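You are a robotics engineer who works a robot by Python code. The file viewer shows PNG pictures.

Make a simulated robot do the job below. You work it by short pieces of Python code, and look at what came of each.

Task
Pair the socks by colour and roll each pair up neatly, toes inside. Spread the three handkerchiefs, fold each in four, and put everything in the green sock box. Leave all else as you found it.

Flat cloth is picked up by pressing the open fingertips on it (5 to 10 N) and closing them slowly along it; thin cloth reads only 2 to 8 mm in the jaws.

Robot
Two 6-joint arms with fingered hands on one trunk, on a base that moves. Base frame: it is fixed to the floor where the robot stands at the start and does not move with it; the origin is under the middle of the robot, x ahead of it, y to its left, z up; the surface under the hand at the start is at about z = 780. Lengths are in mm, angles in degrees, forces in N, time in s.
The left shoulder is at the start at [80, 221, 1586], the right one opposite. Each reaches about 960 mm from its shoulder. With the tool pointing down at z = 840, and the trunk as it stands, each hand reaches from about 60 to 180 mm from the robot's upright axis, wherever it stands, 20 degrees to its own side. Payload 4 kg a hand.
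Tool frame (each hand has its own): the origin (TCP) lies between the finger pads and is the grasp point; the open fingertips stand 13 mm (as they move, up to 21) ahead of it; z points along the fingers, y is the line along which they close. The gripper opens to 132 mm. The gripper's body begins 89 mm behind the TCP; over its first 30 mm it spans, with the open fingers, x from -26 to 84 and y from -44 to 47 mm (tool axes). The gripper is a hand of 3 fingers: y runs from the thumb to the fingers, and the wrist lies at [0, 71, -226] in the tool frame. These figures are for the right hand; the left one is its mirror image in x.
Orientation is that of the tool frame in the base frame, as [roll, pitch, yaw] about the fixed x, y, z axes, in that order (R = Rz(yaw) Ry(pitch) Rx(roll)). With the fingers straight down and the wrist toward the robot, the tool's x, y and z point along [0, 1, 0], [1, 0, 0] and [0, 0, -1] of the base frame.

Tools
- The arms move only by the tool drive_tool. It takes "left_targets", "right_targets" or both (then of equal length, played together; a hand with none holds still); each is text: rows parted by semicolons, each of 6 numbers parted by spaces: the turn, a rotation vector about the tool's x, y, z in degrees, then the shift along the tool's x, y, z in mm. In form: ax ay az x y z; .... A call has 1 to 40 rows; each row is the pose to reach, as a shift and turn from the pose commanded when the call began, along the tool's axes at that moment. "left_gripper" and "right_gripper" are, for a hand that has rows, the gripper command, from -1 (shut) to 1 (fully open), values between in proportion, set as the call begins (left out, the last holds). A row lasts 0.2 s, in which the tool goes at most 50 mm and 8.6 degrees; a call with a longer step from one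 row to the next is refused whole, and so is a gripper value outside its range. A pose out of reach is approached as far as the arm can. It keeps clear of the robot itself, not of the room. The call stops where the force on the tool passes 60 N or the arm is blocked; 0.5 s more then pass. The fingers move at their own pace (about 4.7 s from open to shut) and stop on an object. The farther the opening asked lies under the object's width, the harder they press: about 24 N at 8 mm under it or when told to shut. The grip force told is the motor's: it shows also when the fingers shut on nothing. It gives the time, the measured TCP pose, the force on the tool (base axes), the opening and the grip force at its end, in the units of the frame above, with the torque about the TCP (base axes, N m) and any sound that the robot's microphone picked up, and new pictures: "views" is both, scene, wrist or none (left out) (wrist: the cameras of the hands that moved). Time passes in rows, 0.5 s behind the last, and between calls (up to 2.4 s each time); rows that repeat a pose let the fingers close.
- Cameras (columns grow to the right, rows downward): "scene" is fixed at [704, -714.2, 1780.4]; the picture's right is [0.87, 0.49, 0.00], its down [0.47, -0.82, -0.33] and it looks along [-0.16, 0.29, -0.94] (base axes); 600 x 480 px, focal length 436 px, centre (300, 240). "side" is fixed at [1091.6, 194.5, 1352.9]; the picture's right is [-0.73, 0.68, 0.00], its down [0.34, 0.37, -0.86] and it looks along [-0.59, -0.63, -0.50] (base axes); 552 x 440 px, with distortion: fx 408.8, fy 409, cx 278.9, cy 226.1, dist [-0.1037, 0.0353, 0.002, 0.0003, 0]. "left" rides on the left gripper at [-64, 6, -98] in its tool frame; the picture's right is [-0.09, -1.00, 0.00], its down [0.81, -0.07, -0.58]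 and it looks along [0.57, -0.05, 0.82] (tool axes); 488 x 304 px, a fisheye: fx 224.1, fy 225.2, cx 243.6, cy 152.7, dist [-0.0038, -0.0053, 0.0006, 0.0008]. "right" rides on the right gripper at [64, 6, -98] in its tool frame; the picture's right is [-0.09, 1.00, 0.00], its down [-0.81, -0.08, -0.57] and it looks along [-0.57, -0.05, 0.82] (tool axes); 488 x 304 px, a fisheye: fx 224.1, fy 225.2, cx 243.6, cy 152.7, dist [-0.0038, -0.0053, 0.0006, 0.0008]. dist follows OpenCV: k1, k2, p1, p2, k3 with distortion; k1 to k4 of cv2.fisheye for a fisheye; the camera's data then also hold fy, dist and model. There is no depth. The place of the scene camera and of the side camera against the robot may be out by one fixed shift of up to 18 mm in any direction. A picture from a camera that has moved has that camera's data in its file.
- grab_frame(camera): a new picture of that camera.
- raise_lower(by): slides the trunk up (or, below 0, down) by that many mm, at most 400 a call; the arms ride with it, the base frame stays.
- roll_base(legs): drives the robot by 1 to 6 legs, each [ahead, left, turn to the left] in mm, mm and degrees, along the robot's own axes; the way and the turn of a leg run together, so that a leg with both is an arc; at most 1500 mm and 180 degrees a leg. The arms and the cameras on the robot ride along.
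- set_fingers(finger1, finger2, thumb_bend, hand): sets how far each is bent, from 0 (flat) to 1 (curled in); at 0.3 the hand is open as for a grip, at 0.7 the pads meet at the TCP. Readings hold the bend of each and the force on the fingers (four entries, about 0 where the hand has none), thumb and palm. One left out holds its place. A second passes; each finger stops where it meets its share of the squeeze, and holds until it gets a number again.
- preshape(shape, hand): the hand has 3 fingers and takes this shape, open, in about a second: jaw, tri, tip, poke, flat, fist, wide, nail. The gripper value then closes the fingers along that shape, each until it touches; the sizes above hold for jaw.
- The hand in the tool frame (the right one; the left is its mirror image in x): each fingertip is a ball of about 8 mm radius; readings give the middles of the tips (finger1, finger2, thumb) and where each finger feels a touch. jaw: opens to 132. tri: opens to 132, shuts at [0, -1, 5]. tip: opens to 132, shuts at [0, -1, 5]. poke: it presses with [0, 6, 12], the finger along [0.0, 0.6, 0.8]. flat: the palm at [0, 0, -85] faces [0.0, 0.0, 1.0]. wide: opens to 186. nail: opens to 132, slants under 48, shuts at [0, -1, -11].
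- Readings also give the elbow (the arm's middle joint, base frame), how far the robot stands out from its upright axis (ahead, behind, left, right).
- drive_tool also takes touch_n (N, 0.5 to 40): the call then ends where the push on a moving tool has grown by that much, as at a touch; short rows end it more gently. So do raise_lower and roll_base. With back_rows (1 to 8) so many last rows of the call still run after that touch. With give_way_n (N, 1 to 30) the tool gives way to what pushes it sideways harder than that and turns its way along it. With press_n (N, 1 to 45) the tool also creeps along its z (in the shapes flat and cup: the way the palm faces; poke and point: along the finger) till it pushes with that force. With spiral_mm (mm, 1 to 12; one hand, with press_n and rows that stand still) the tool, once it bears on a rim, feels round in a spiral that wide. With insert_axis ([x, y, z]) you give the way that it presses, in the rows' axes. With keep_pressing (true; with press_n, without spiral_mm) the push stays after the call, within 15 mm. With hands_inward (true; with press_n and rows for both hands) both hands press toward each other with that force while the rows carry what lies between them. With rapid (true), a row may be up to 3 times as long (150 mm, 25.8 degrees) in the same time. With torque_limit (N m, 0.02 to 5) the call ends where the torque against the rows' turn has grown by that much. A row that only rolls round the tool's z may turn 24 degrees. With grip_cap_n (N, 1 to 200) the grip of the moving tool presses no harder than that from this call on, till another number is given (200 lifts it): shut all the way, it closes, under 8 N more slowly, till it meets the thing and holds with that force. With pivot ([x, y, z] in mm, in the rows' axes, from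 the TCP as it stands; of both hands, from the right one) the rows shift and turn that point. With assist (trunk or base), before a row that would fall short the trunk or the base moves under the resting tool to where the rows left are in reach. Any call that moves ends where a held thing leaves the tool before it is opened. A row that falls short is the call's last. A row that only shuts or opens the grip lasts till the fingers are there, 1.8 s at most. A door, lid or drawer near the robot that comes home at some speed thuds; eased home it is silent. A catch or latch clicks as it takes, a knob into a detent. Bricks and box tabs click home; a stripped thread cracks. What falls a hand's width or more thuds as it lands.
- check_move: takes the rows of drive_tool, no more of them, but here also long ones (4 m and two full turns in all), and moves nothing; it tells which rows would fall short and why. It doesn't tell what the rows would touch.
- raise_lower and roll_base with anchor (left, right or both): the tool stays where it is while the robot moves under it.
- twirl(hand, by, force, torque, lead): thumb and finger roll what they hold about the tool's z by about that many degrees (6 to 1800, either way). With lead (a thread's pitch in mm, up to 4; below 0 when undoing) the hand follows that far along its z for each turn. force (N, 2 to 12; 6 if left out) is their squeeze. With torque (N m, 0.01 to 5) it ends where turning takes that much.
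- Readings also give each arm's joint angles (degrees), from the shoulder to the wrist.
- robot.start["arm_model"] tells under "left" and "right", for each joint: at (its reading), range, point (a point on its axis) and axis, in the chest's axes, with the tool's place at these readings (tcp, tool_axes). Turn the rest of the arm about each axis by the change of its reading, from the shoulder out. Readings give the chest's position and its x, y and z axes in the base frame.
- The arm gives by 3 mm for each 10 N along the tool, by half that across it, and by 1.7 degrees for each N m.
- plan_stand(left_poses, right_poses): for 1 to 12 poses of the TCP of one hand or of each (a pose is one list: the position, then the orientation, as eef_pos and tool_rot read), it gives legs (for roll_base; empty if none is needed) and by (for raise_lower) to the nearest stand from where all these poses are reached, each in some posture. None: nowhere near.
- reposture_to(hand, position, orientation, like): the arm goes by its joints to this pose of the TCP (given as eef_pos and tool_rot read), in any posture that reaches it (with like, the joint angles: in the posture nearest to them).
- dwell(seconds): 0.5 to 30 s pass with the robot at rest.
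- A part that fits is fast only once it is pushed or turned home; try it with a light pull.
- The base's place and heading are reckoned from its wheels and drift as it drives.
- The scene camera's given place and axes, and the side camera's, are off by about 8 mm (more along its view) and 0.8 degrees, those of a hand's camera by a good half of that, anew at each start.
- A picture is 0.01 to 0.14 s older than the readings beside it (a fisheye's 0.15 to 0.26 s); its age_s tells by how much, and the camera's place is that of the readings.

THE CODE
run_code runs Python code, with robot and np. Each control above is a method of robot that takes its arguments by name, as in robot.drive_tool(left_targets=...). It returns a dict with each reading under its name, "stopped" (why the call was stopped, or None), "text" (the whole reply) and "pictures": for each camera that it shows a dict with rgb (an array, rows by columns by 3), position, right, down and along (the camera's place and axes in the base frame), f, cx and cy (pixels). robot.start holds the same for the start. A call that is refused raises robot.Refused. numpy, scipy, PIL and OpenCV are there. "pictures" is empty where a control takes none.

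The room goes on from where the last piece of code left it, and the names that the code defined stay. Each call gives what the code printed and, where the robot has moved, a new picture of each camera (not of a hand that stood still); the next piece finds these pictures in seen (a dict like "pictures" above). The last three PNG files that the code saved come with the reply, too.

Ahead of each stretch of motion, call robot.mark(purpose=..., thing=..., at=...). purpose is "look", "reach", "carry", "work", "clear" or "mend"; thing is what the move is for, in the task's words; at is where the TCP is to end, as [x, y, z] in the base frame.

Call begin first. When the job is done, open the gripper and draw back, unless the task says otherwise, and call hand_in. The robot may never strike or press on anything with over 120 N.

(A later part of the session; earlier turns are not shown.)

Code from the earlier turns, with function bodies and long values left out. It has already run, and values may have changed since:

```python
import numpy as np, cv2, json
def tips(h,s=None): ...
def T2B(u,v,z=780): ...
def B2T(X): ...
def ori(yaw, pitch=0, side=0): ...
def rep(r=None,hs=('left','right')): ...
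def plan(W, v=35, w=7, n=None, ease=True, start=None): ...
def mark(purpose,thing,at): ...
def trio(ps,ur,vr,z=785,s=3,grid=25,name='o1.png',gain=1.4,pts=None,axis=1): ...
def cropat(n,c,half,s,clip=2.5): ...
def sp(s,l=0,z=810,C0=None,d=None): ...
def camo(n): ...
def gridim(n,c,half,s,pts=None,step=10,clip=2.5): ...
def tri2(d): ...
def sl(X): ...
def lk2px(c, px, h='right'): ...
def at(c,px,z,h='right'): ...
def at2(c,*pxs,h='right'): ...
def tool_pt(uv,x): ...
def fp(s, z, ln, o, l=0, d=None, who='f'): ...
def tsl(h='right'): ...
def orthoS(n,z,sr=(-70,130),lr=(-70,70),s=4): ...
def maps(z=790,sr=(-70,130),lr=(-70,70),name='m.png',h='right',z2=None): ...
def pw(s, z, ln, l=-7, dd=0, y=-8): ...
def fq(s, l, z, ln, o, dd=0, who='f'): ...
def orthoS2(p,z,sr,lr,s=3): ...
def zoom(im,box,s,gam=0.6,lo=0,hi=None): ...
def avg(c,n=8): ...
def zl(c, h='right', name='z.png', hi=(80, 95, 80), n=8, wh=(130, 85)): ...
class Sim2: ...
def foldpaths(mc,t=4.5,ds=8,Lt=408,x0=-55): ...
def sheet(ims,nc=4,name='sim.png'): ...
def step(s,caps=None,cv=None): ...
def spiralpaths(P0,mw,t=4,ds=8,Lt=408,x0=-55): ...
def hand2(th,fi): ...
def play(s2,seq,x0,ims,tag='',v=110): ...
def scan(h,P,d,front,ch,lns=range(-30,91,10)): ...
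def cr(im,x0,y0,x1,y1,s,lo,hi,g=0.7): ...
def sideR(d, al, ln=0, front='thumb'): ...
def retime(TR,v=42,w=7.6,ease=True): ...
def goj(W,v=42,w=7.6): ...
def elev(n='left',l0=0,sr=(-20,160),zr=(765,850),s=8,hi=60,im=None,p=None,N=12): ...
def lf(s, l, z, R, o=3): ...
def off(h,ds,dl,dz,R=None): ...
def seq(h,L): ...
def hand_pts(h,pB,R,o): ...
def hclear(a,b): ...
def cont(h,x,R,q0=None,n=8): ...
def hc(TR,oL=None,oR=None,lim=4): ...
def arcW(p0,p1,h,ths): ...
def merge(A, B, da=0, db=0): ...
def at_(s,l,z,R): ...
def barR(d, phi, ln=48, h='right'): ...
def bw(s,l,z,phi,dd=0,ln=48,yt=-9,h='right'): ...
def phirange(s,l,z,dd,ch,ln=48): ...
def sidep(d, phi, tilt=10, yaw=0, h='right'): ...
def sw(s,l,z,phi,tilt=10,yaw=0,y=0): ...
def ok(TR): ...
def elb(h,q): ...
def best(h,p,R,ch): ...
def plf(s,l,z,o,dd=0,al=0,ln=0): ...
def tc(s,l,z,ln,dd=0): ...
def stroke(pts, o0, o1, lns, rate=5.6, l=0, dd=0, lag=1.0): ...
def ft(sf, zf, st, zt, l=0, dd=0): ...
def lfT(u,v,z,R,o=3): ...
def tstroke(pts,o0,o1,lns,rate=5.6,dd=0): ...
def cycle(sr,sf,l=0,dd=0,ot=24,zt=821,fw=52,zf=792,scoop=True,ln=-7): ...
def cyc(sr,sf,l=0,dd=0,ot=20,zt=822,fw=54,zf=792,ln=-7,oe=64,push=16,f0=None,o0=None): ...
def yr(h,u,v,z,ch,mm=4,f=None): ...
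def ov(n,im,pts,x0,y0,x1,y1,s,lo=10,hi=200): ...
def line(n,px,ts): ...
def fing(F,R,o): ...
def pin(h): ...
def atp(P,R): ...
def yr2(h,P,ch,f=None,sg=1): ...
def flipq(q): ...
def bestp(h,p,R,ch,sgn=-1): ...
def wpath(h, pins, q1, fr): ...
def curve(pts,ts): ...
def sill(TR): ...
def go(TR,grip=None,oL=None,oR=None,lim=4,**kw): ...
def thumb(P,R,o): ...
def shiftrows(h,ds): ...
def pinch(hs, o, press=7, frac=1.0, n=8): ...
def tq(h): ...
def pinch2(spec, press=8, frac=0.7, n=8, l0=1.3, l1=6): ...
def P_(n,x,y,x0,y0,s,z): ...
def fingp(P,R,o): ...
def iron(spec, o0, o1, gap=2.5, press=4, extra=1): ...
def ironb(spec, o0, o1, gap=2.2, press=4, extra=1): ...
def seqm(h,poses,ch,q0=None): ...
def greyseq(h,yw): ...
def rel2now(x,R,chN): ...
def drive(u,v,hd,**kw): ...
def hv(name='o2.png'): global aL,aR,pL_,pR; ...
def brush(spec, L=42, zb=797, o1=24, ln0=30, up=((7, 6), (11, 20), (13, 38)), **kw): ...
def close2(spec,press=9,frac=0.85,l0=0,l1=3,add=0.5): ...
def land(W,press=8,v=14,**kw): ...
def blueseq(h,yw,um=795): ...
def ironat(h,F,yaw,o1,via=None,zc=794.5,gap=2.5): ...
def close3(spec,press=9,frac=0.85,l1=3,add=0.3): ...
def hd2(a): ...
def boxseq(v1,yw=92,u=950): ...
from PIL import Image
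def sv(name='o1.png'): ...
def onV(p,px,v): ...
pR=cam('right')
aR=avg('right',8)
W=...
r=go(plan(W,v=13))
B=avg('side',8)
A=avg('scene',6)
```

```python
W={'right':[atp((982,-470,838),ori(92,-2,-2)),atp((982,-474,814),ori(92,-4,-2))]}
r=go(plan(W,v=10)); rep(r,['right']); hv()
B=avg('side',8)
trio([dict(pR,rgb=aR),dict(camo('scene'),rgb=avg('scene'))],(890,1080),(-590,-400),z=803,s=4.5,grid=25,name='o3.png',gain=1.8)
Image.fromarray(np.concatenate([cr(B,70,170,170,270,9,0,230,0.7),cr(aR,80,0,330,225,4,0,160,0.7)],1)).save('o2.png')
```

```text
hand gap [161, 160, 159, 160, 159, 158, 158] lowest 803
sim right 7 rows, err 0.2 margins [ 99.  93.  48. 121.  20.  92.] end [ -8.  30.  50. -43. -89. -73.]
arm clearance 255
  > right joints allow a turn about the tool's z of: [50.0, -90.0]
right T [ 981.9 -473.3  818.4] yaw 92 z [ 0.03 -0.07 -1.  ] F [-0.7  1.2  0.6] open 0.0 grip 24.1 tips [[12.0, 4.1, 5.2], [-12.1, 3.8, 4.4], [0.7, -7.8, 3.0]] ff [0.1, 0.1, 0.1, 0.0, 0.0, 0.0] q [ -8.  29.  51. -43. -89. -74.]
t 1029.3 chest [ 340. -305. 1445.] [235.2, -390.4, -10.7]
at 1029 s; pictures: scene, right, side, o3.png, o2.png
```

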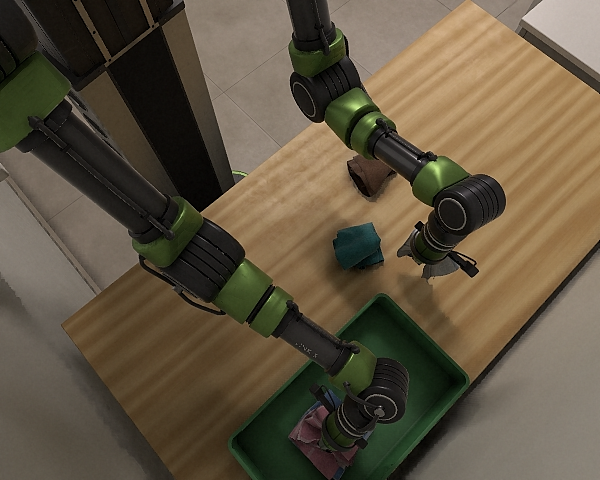

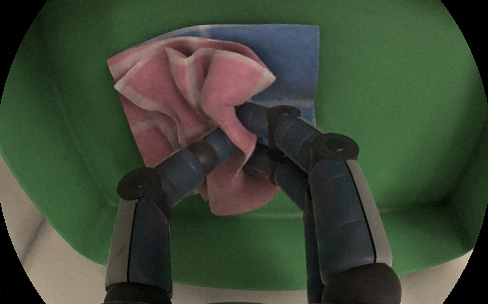

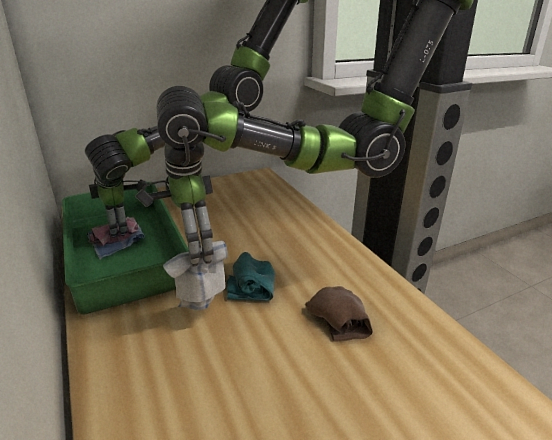

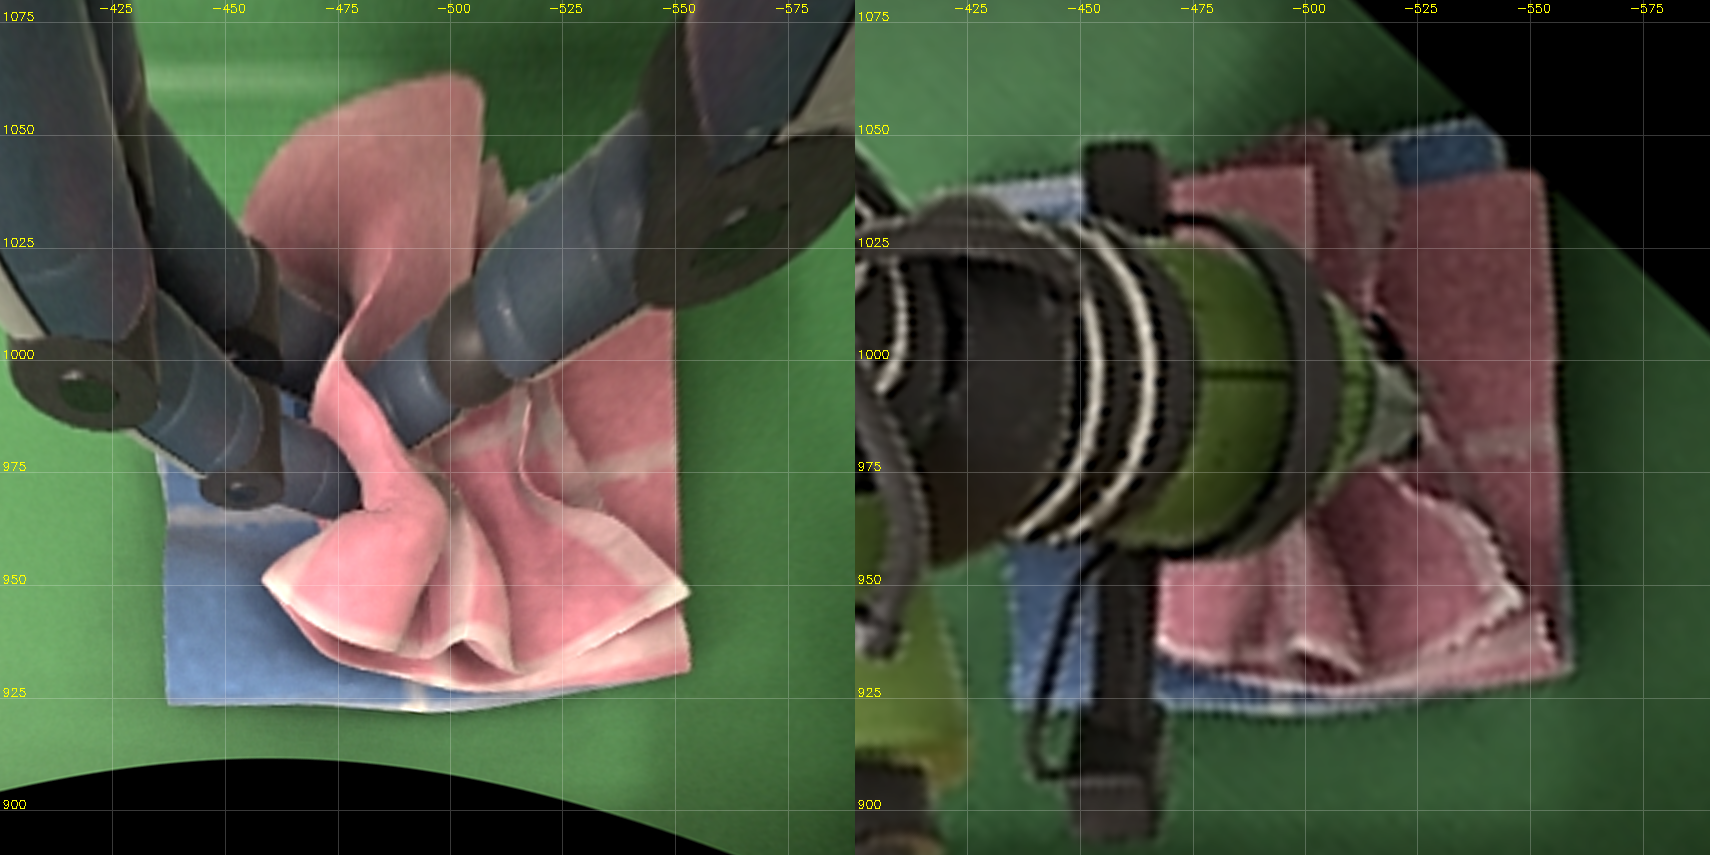

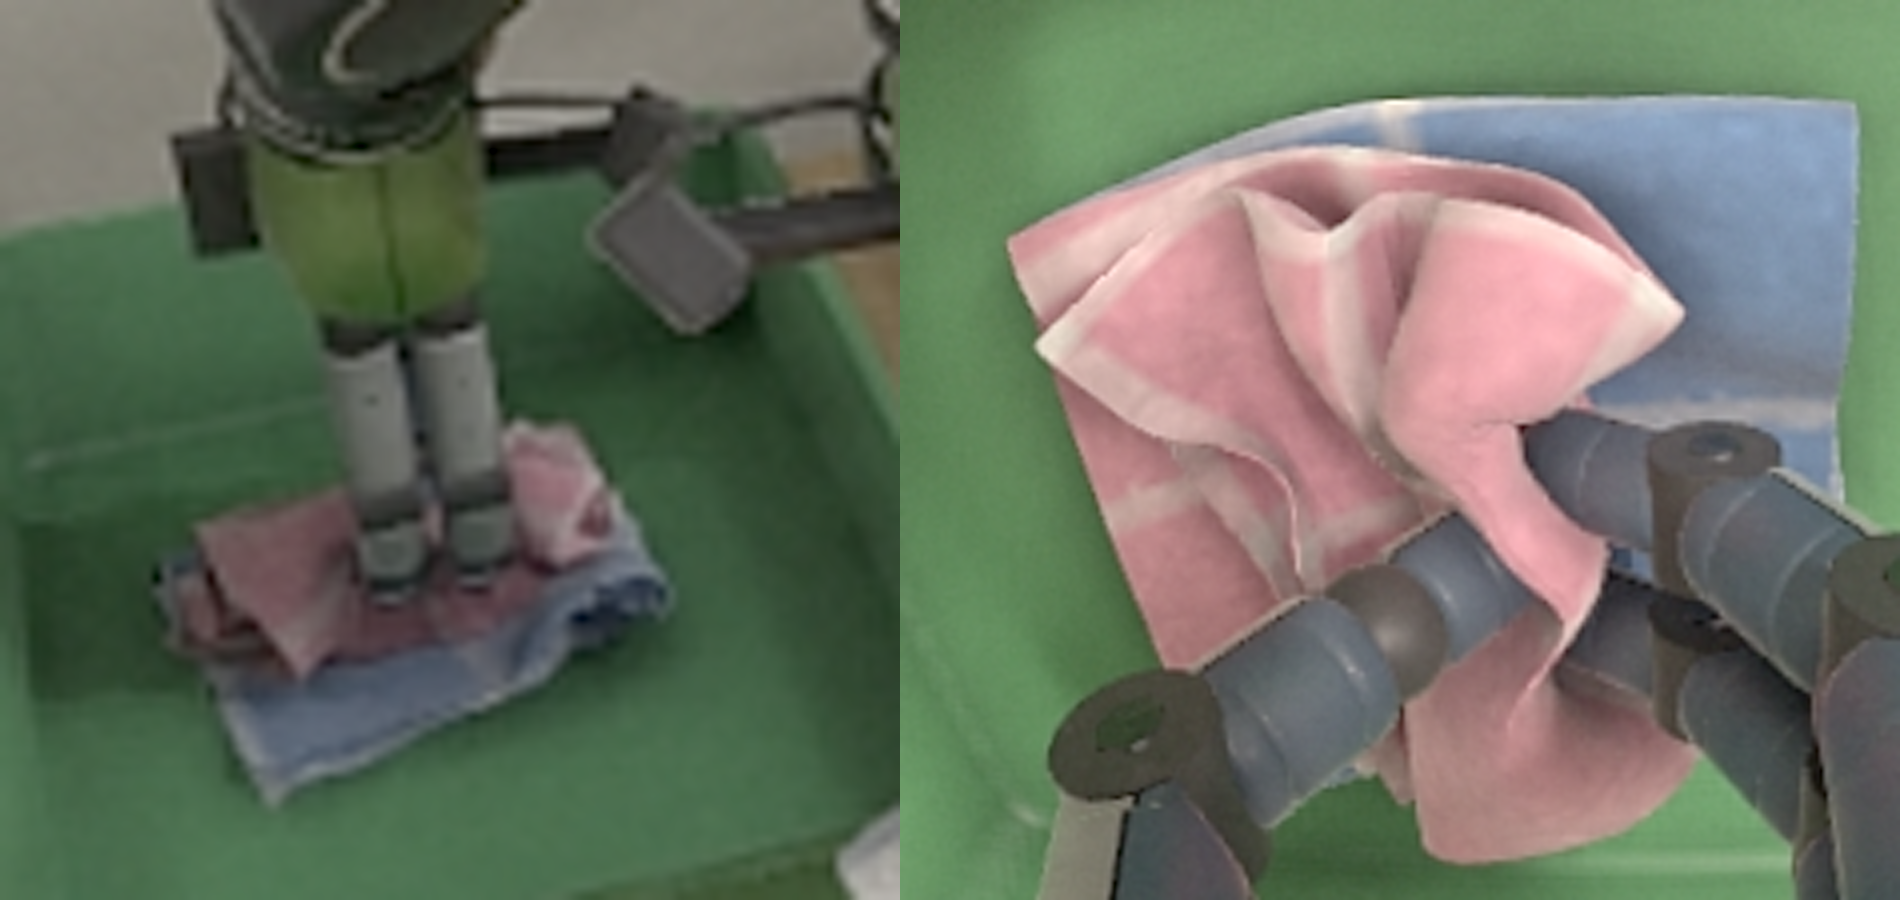

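```python
mark('mend','line up the pink handkerchief edges',(982,-508,872))
W={'right':[atp((982,-470,845),ori(92,-2,-2)),atp((982,-478,885),ori(92,-2,-2)),atp((982,-496,894),ori(92,-4,-2)),atp((982,-508,884),ori(92,-5,-2))]}
r=go(plan(W,v=13)); rep(r,['right']); hv()
B=avg('side',8)
trio([dict(pR,rgb=aR),dict(camo('scene'),rgb=avg('scene'))],(890,1080),(-590,-400),z=803,s=4.5,grid=25,name='o3.png',gain=1.8)
Image.fromarray(np.concatenate([cr(B,70,170,170,270,9,0,230,0.7),cr(aR,80,0,330,225,4,0,160,0.7)],1)).save('o2.png')
```

```text
hand gap [158, 158, 158, 157, 157, 158, 161, 165, 171, 176, 178] lowest 808
sim right 11 rows, err 0.3 margins [ 99.  92.  49. 119.  16.  86.] end [ -4.  26.  68. -45. -97. -85.]
arm clearance 255
  > right joints allow a turn about the tool's z of: [40.0, -80.0]
right T [ 981.3 -508.1  887.8] yaw 92 z [ 0.04 -0.09 -1.  ] F [0.2 1.4 0.3] open 0.0 grip 23.7 tips [[12.0, 4.1, 5.2], [-12.1, 3.8, 4.4], [0.7, -7.8, 3.0]] ff [0.0, 0.1, 0.0, 0.0, 0.0, 0.1] q [ -5.  25.  69. -45. -97. -85.]
t 1032.1 chest [ 340. -305. 1445.] [235.2, -390.4, -10.7]
at 1032 s; pictures: scene, right, side, o3.png, o2.png
```

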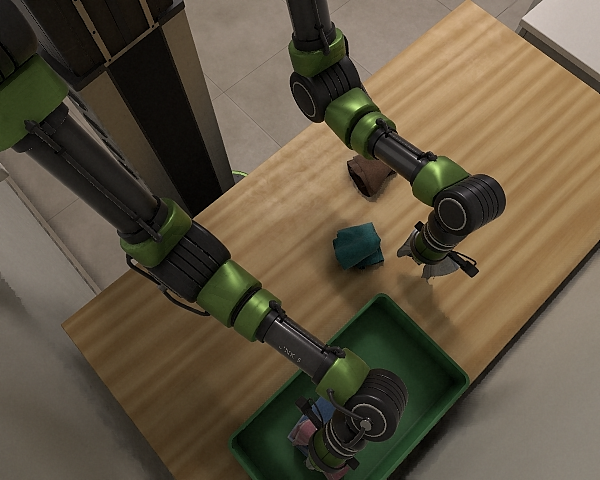

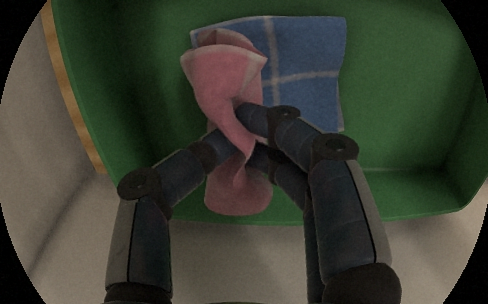

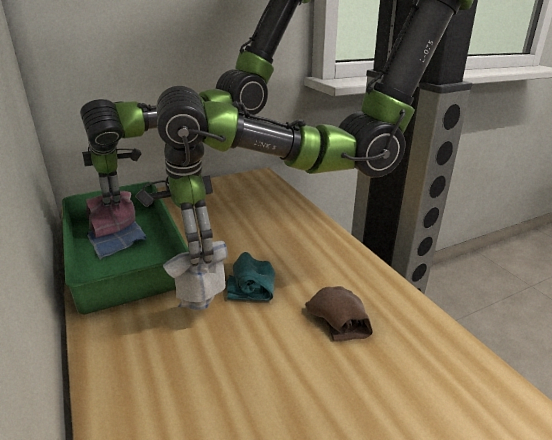

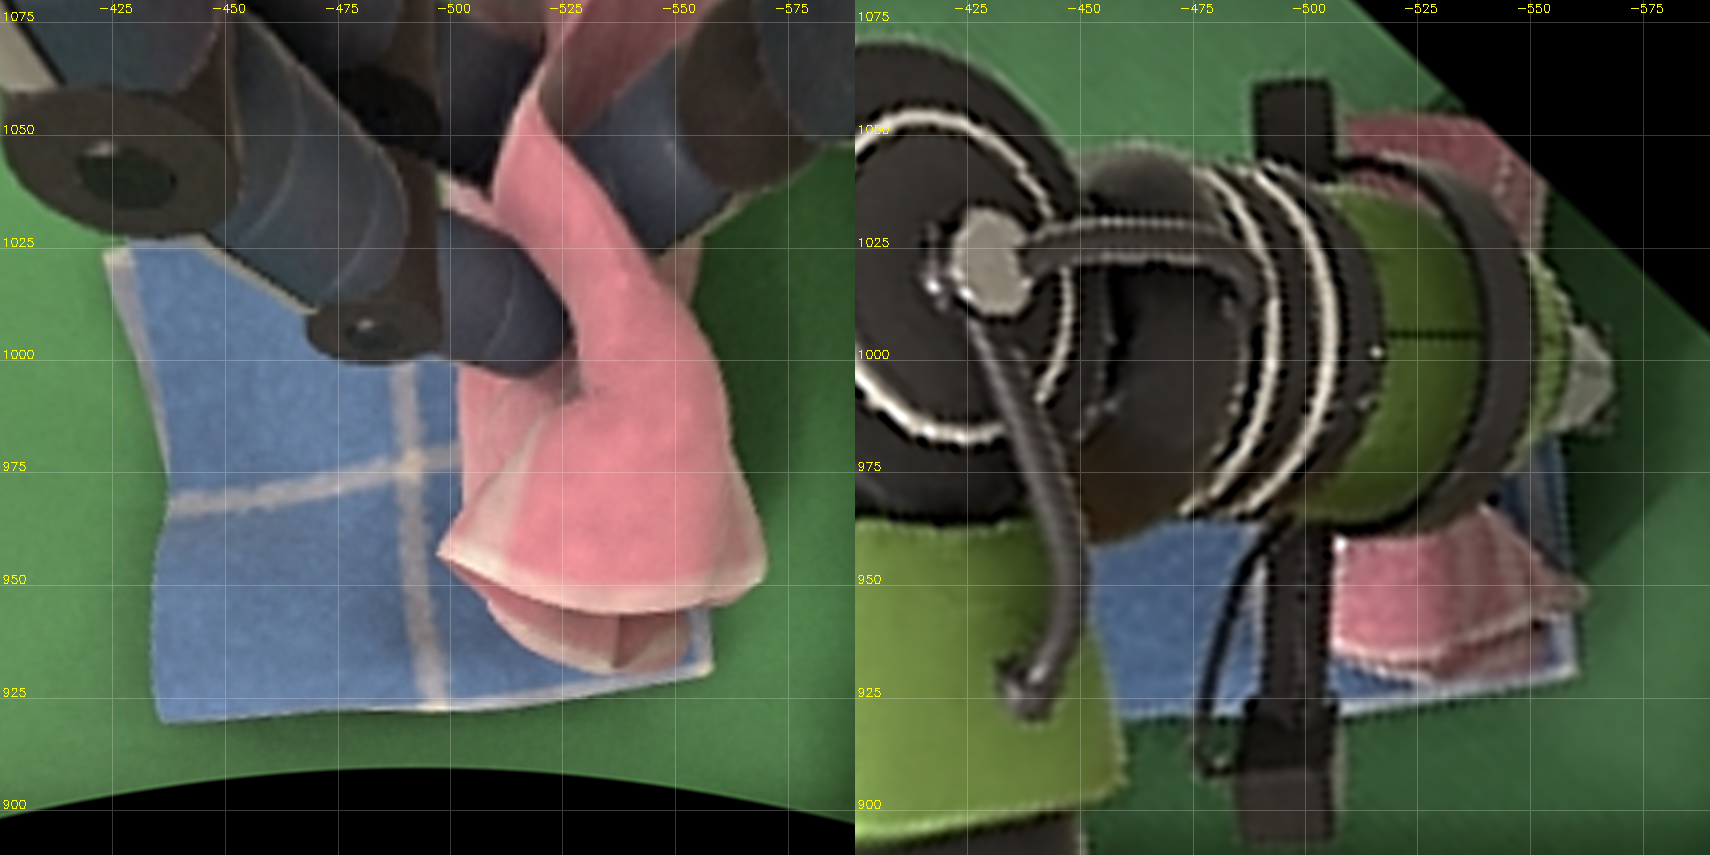

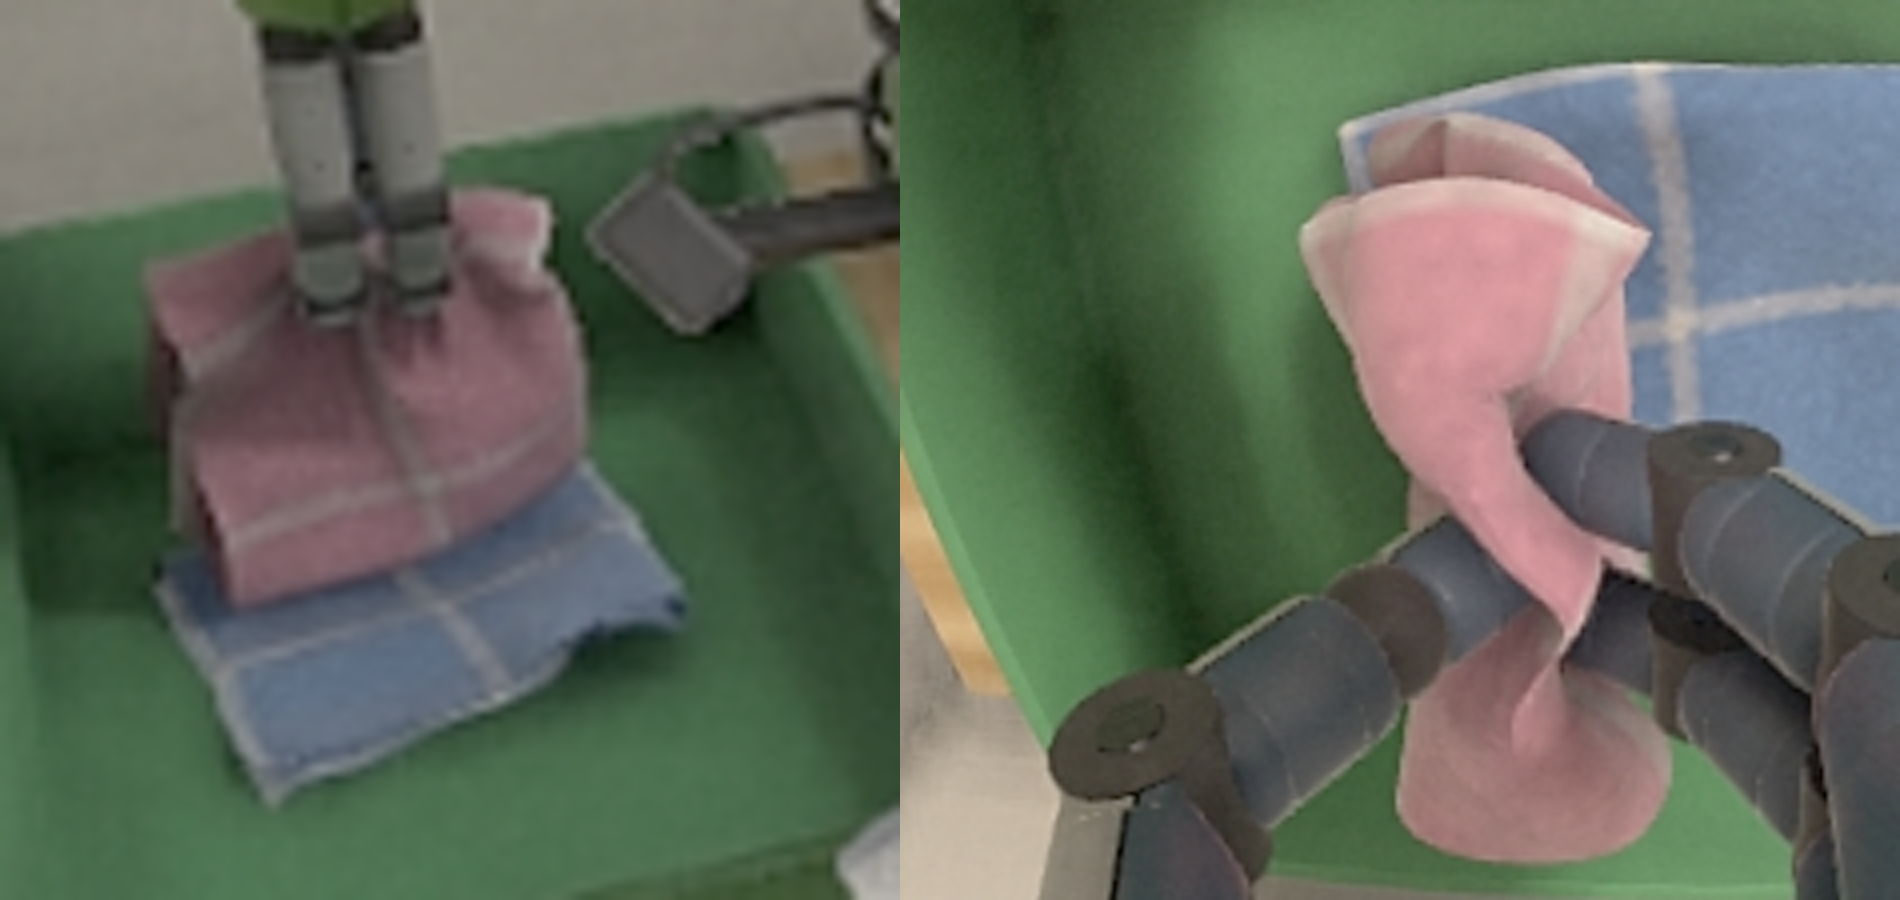

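```python
W={'right':[atp((982,-506,872),ori(92,-6,-2)),atp((982,-496,858),ori(92,-8,-2)),atp((982,-484,842),ori(92,-9,-2))]}
r=go(plan(W,v=10)); rep(r,['right'])
def lk():
    hv(); B=avg('side',8)
    trio([dict(pR,rgb=aR),dict(camo('scene'),rgb=avg('scene'))],(890,1080),(-590,-400),z=803,s=4.5,grid=25,name='o3.png',gain=1.8)
    Image.fromarray(np.concatenate([cr(B,70,170,170,270,9,0,230,0.7),cr(aR,80,0,330,225,4,0,160,0.7)],1)).save('o2.png')
lk()
```

```text
hand gap [176, 174, 167, 160, 155, 151, 149] lowest 830
sim right 7 rows, err 0.2 margins [ 98.  92.  53. 116.  19.  87.] end [ -9.  29.  55. -48. -93. -76.]
arm clearance 247
  > right joints allow a turn about the tool's z of: [260.0, -90.0]
right T [ 982.1 -482.9  846.7] yaw 92 z [ 0.04 -0.15 -0.99] F [-0.3  0.4  0.5] open 0.0 grip 23.7 tips [[12.0, 4.1, 5.2], [-12.1, 3.8, 4.4], [0.7, -7.8, 3.0]] ff [0.0, 0.0, 0.0, 0.0, 0.1, 0.1] q [ -9.  28.  56. -48. -94. -76.]
t 1034.4 chest [ 340. -305. 1445.] [235.2, -390.4, -10.7]
at 1034 s; pictures: scene, right, side, o3.png, o2.png
```

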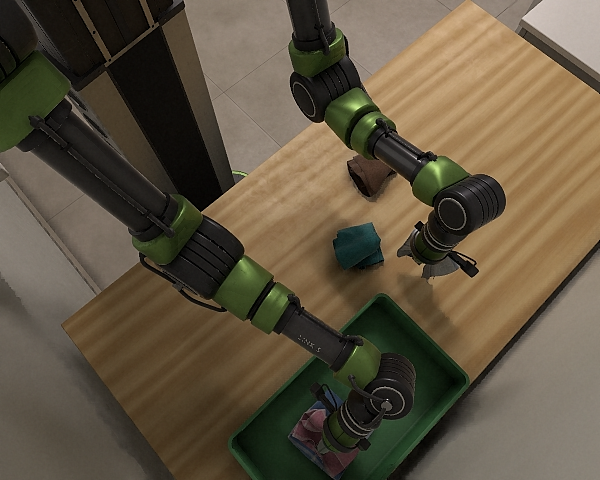

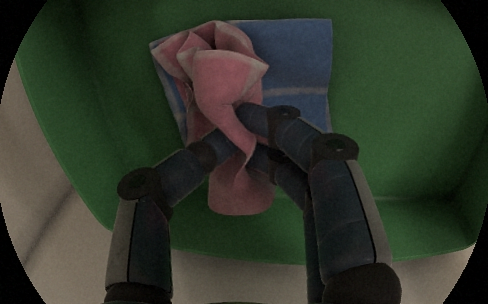

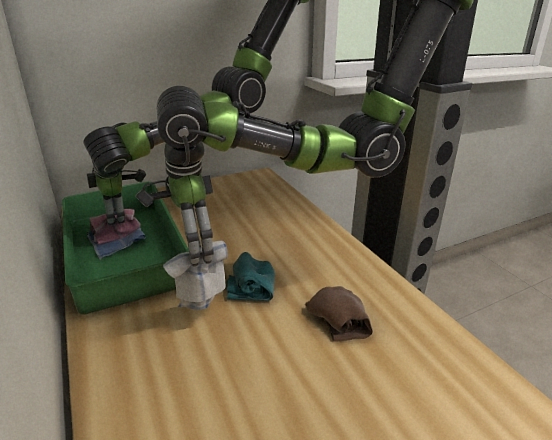

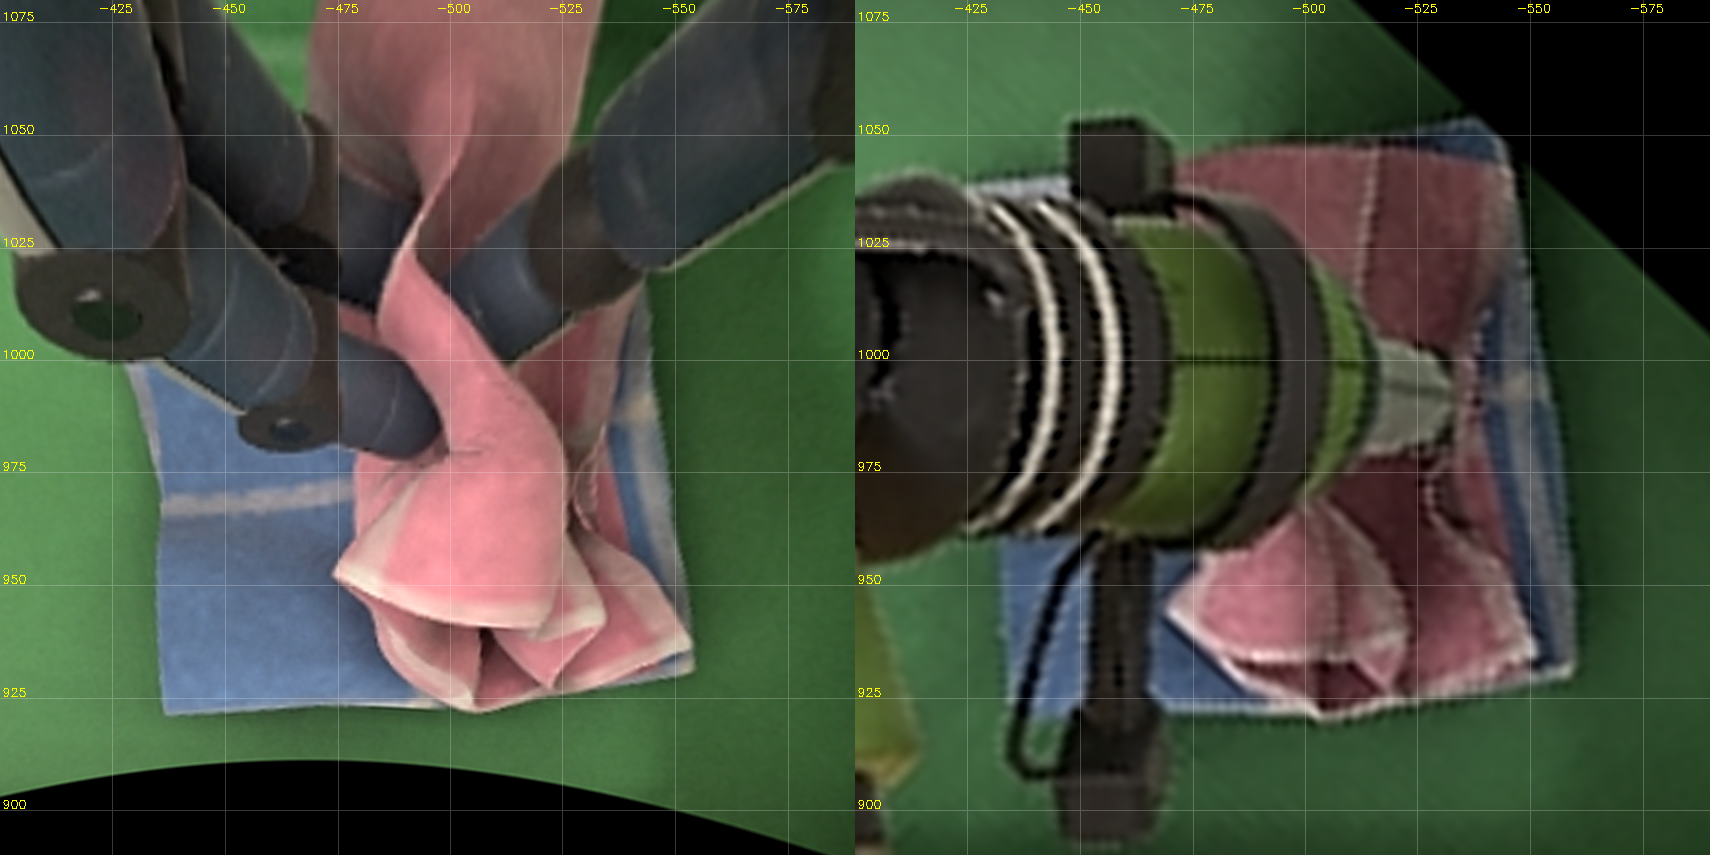

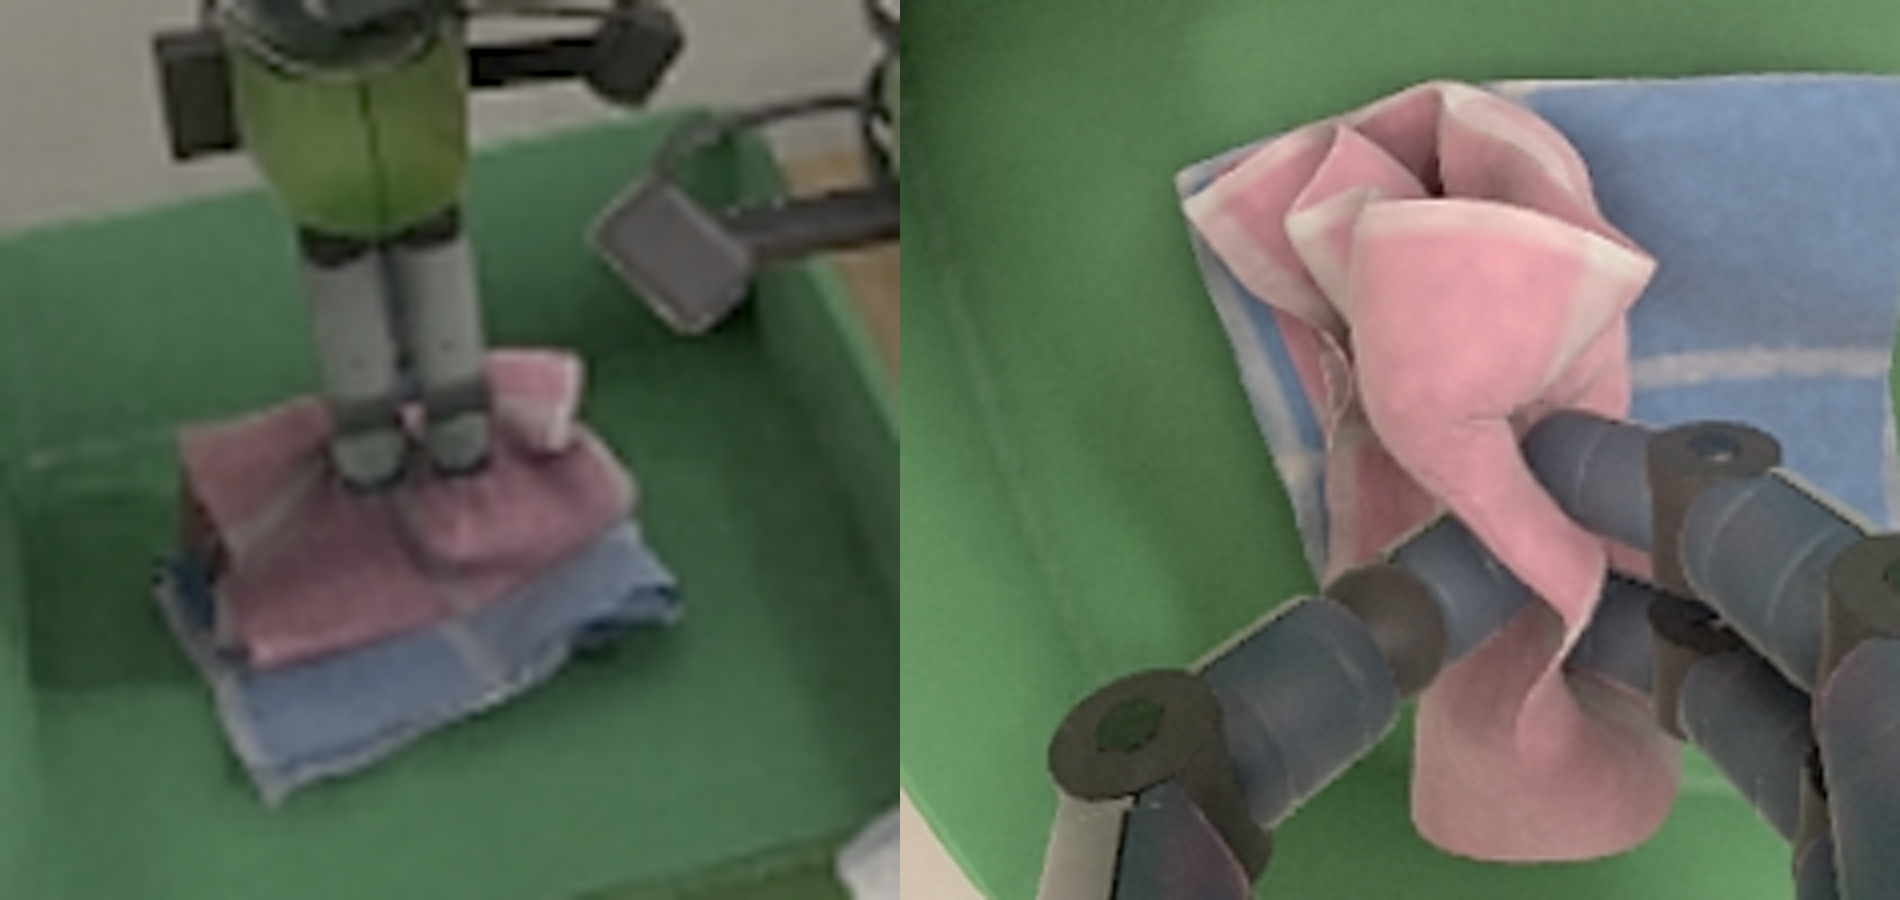

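```python
mark('carry','pink handkerchief onto the blue one',(982,-462,826))
W={'right':[atp((982,-473,832),ori(92,-9,-2)),atp((982,-463,823),ori(92,-9,-2))]}
r=go(plan(W,v=9)); rep(r,['right'])
R=ori(92,-9,-2); T0=B2T(tips('right')[2]); print(T0)
TR={'right':[(T2B(*thumb(T0+np.array([0,dv,dz]),R,o)[0]),R) for o,dv,dz in ((0,0,0),(5,0,0),(11,0,0),(17,0,0),(22,1,0),(28,2,0),(34,3,0),(39,4,0),(44,4,0))]}
mark('clear','pink handkerchief',(982,-440,830))
r=go(TR,grip={'right':44}); rep(r,['right']); lk()
```

```text
hand gap [147, 142, 138, 133, 131] lowest 811
sim right 5 rows, err 0.2 margins [ 96.  93.  45. 116.  22.  97.] end [-11.  31.  47. -47. -92. -71.]
arm clearance 227
  > right joints allow a turn about the tool's z of: [50.0, -90.0]
right T [ 982.  -462.2  827.7] yaw 92 z [ 0.04 -0.15 -0.99] F [-0.5  0.   0.6] open 0.0 grip 24.0 tips [[12.0, 4.1, 5.2], [-12.1, 3.8, 4.4], [0.7, -7.8, 3.0]] ff [0.0, 0.0, 0.0, 0.0, 0.0, 0.1] q [-11.  31.  48. -47. -92. -71.]
t 1035.9 chest [ 340. -305. 1445.] [235.2, -390.4, -10.7]
[ 981.69821759 -470.38381738  825.91950217]
hand gap [131, 129, 126, 124, 121, 117, 114, 111, 109] lowest 809
sim right 9 rows, err 0.0 margins [ 94.  91.  42. 117.  23. 101.] end [-13.  33.  44. -47. -92. -68.]
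arm clearance 201
  > right joints allow a turn about the tool's z of: [30.0, -90.0]
right T [ 980.5 -437.1  825.4] yaw 92 z [ 0.04 -0.15 -0.99] F [-0.3  0.2  0.1] open 43.6 grip 0.1 tips [[11.9, 30.4, 4.5], [-11.8, 30.3, 4.9], [-0.4, -31.5, 4.3]] ff [0.0, 0.0, 0.1, 0.0, 0.0, 0.0] q [-13.  32.  45. -47. -93. -68.]
t 1038.8 chest [ 340. -305. 1445.] [235.2, -390.4, -10.7]
at 1039 s; pictures: scene, right, side, o3.png, o2.png
```

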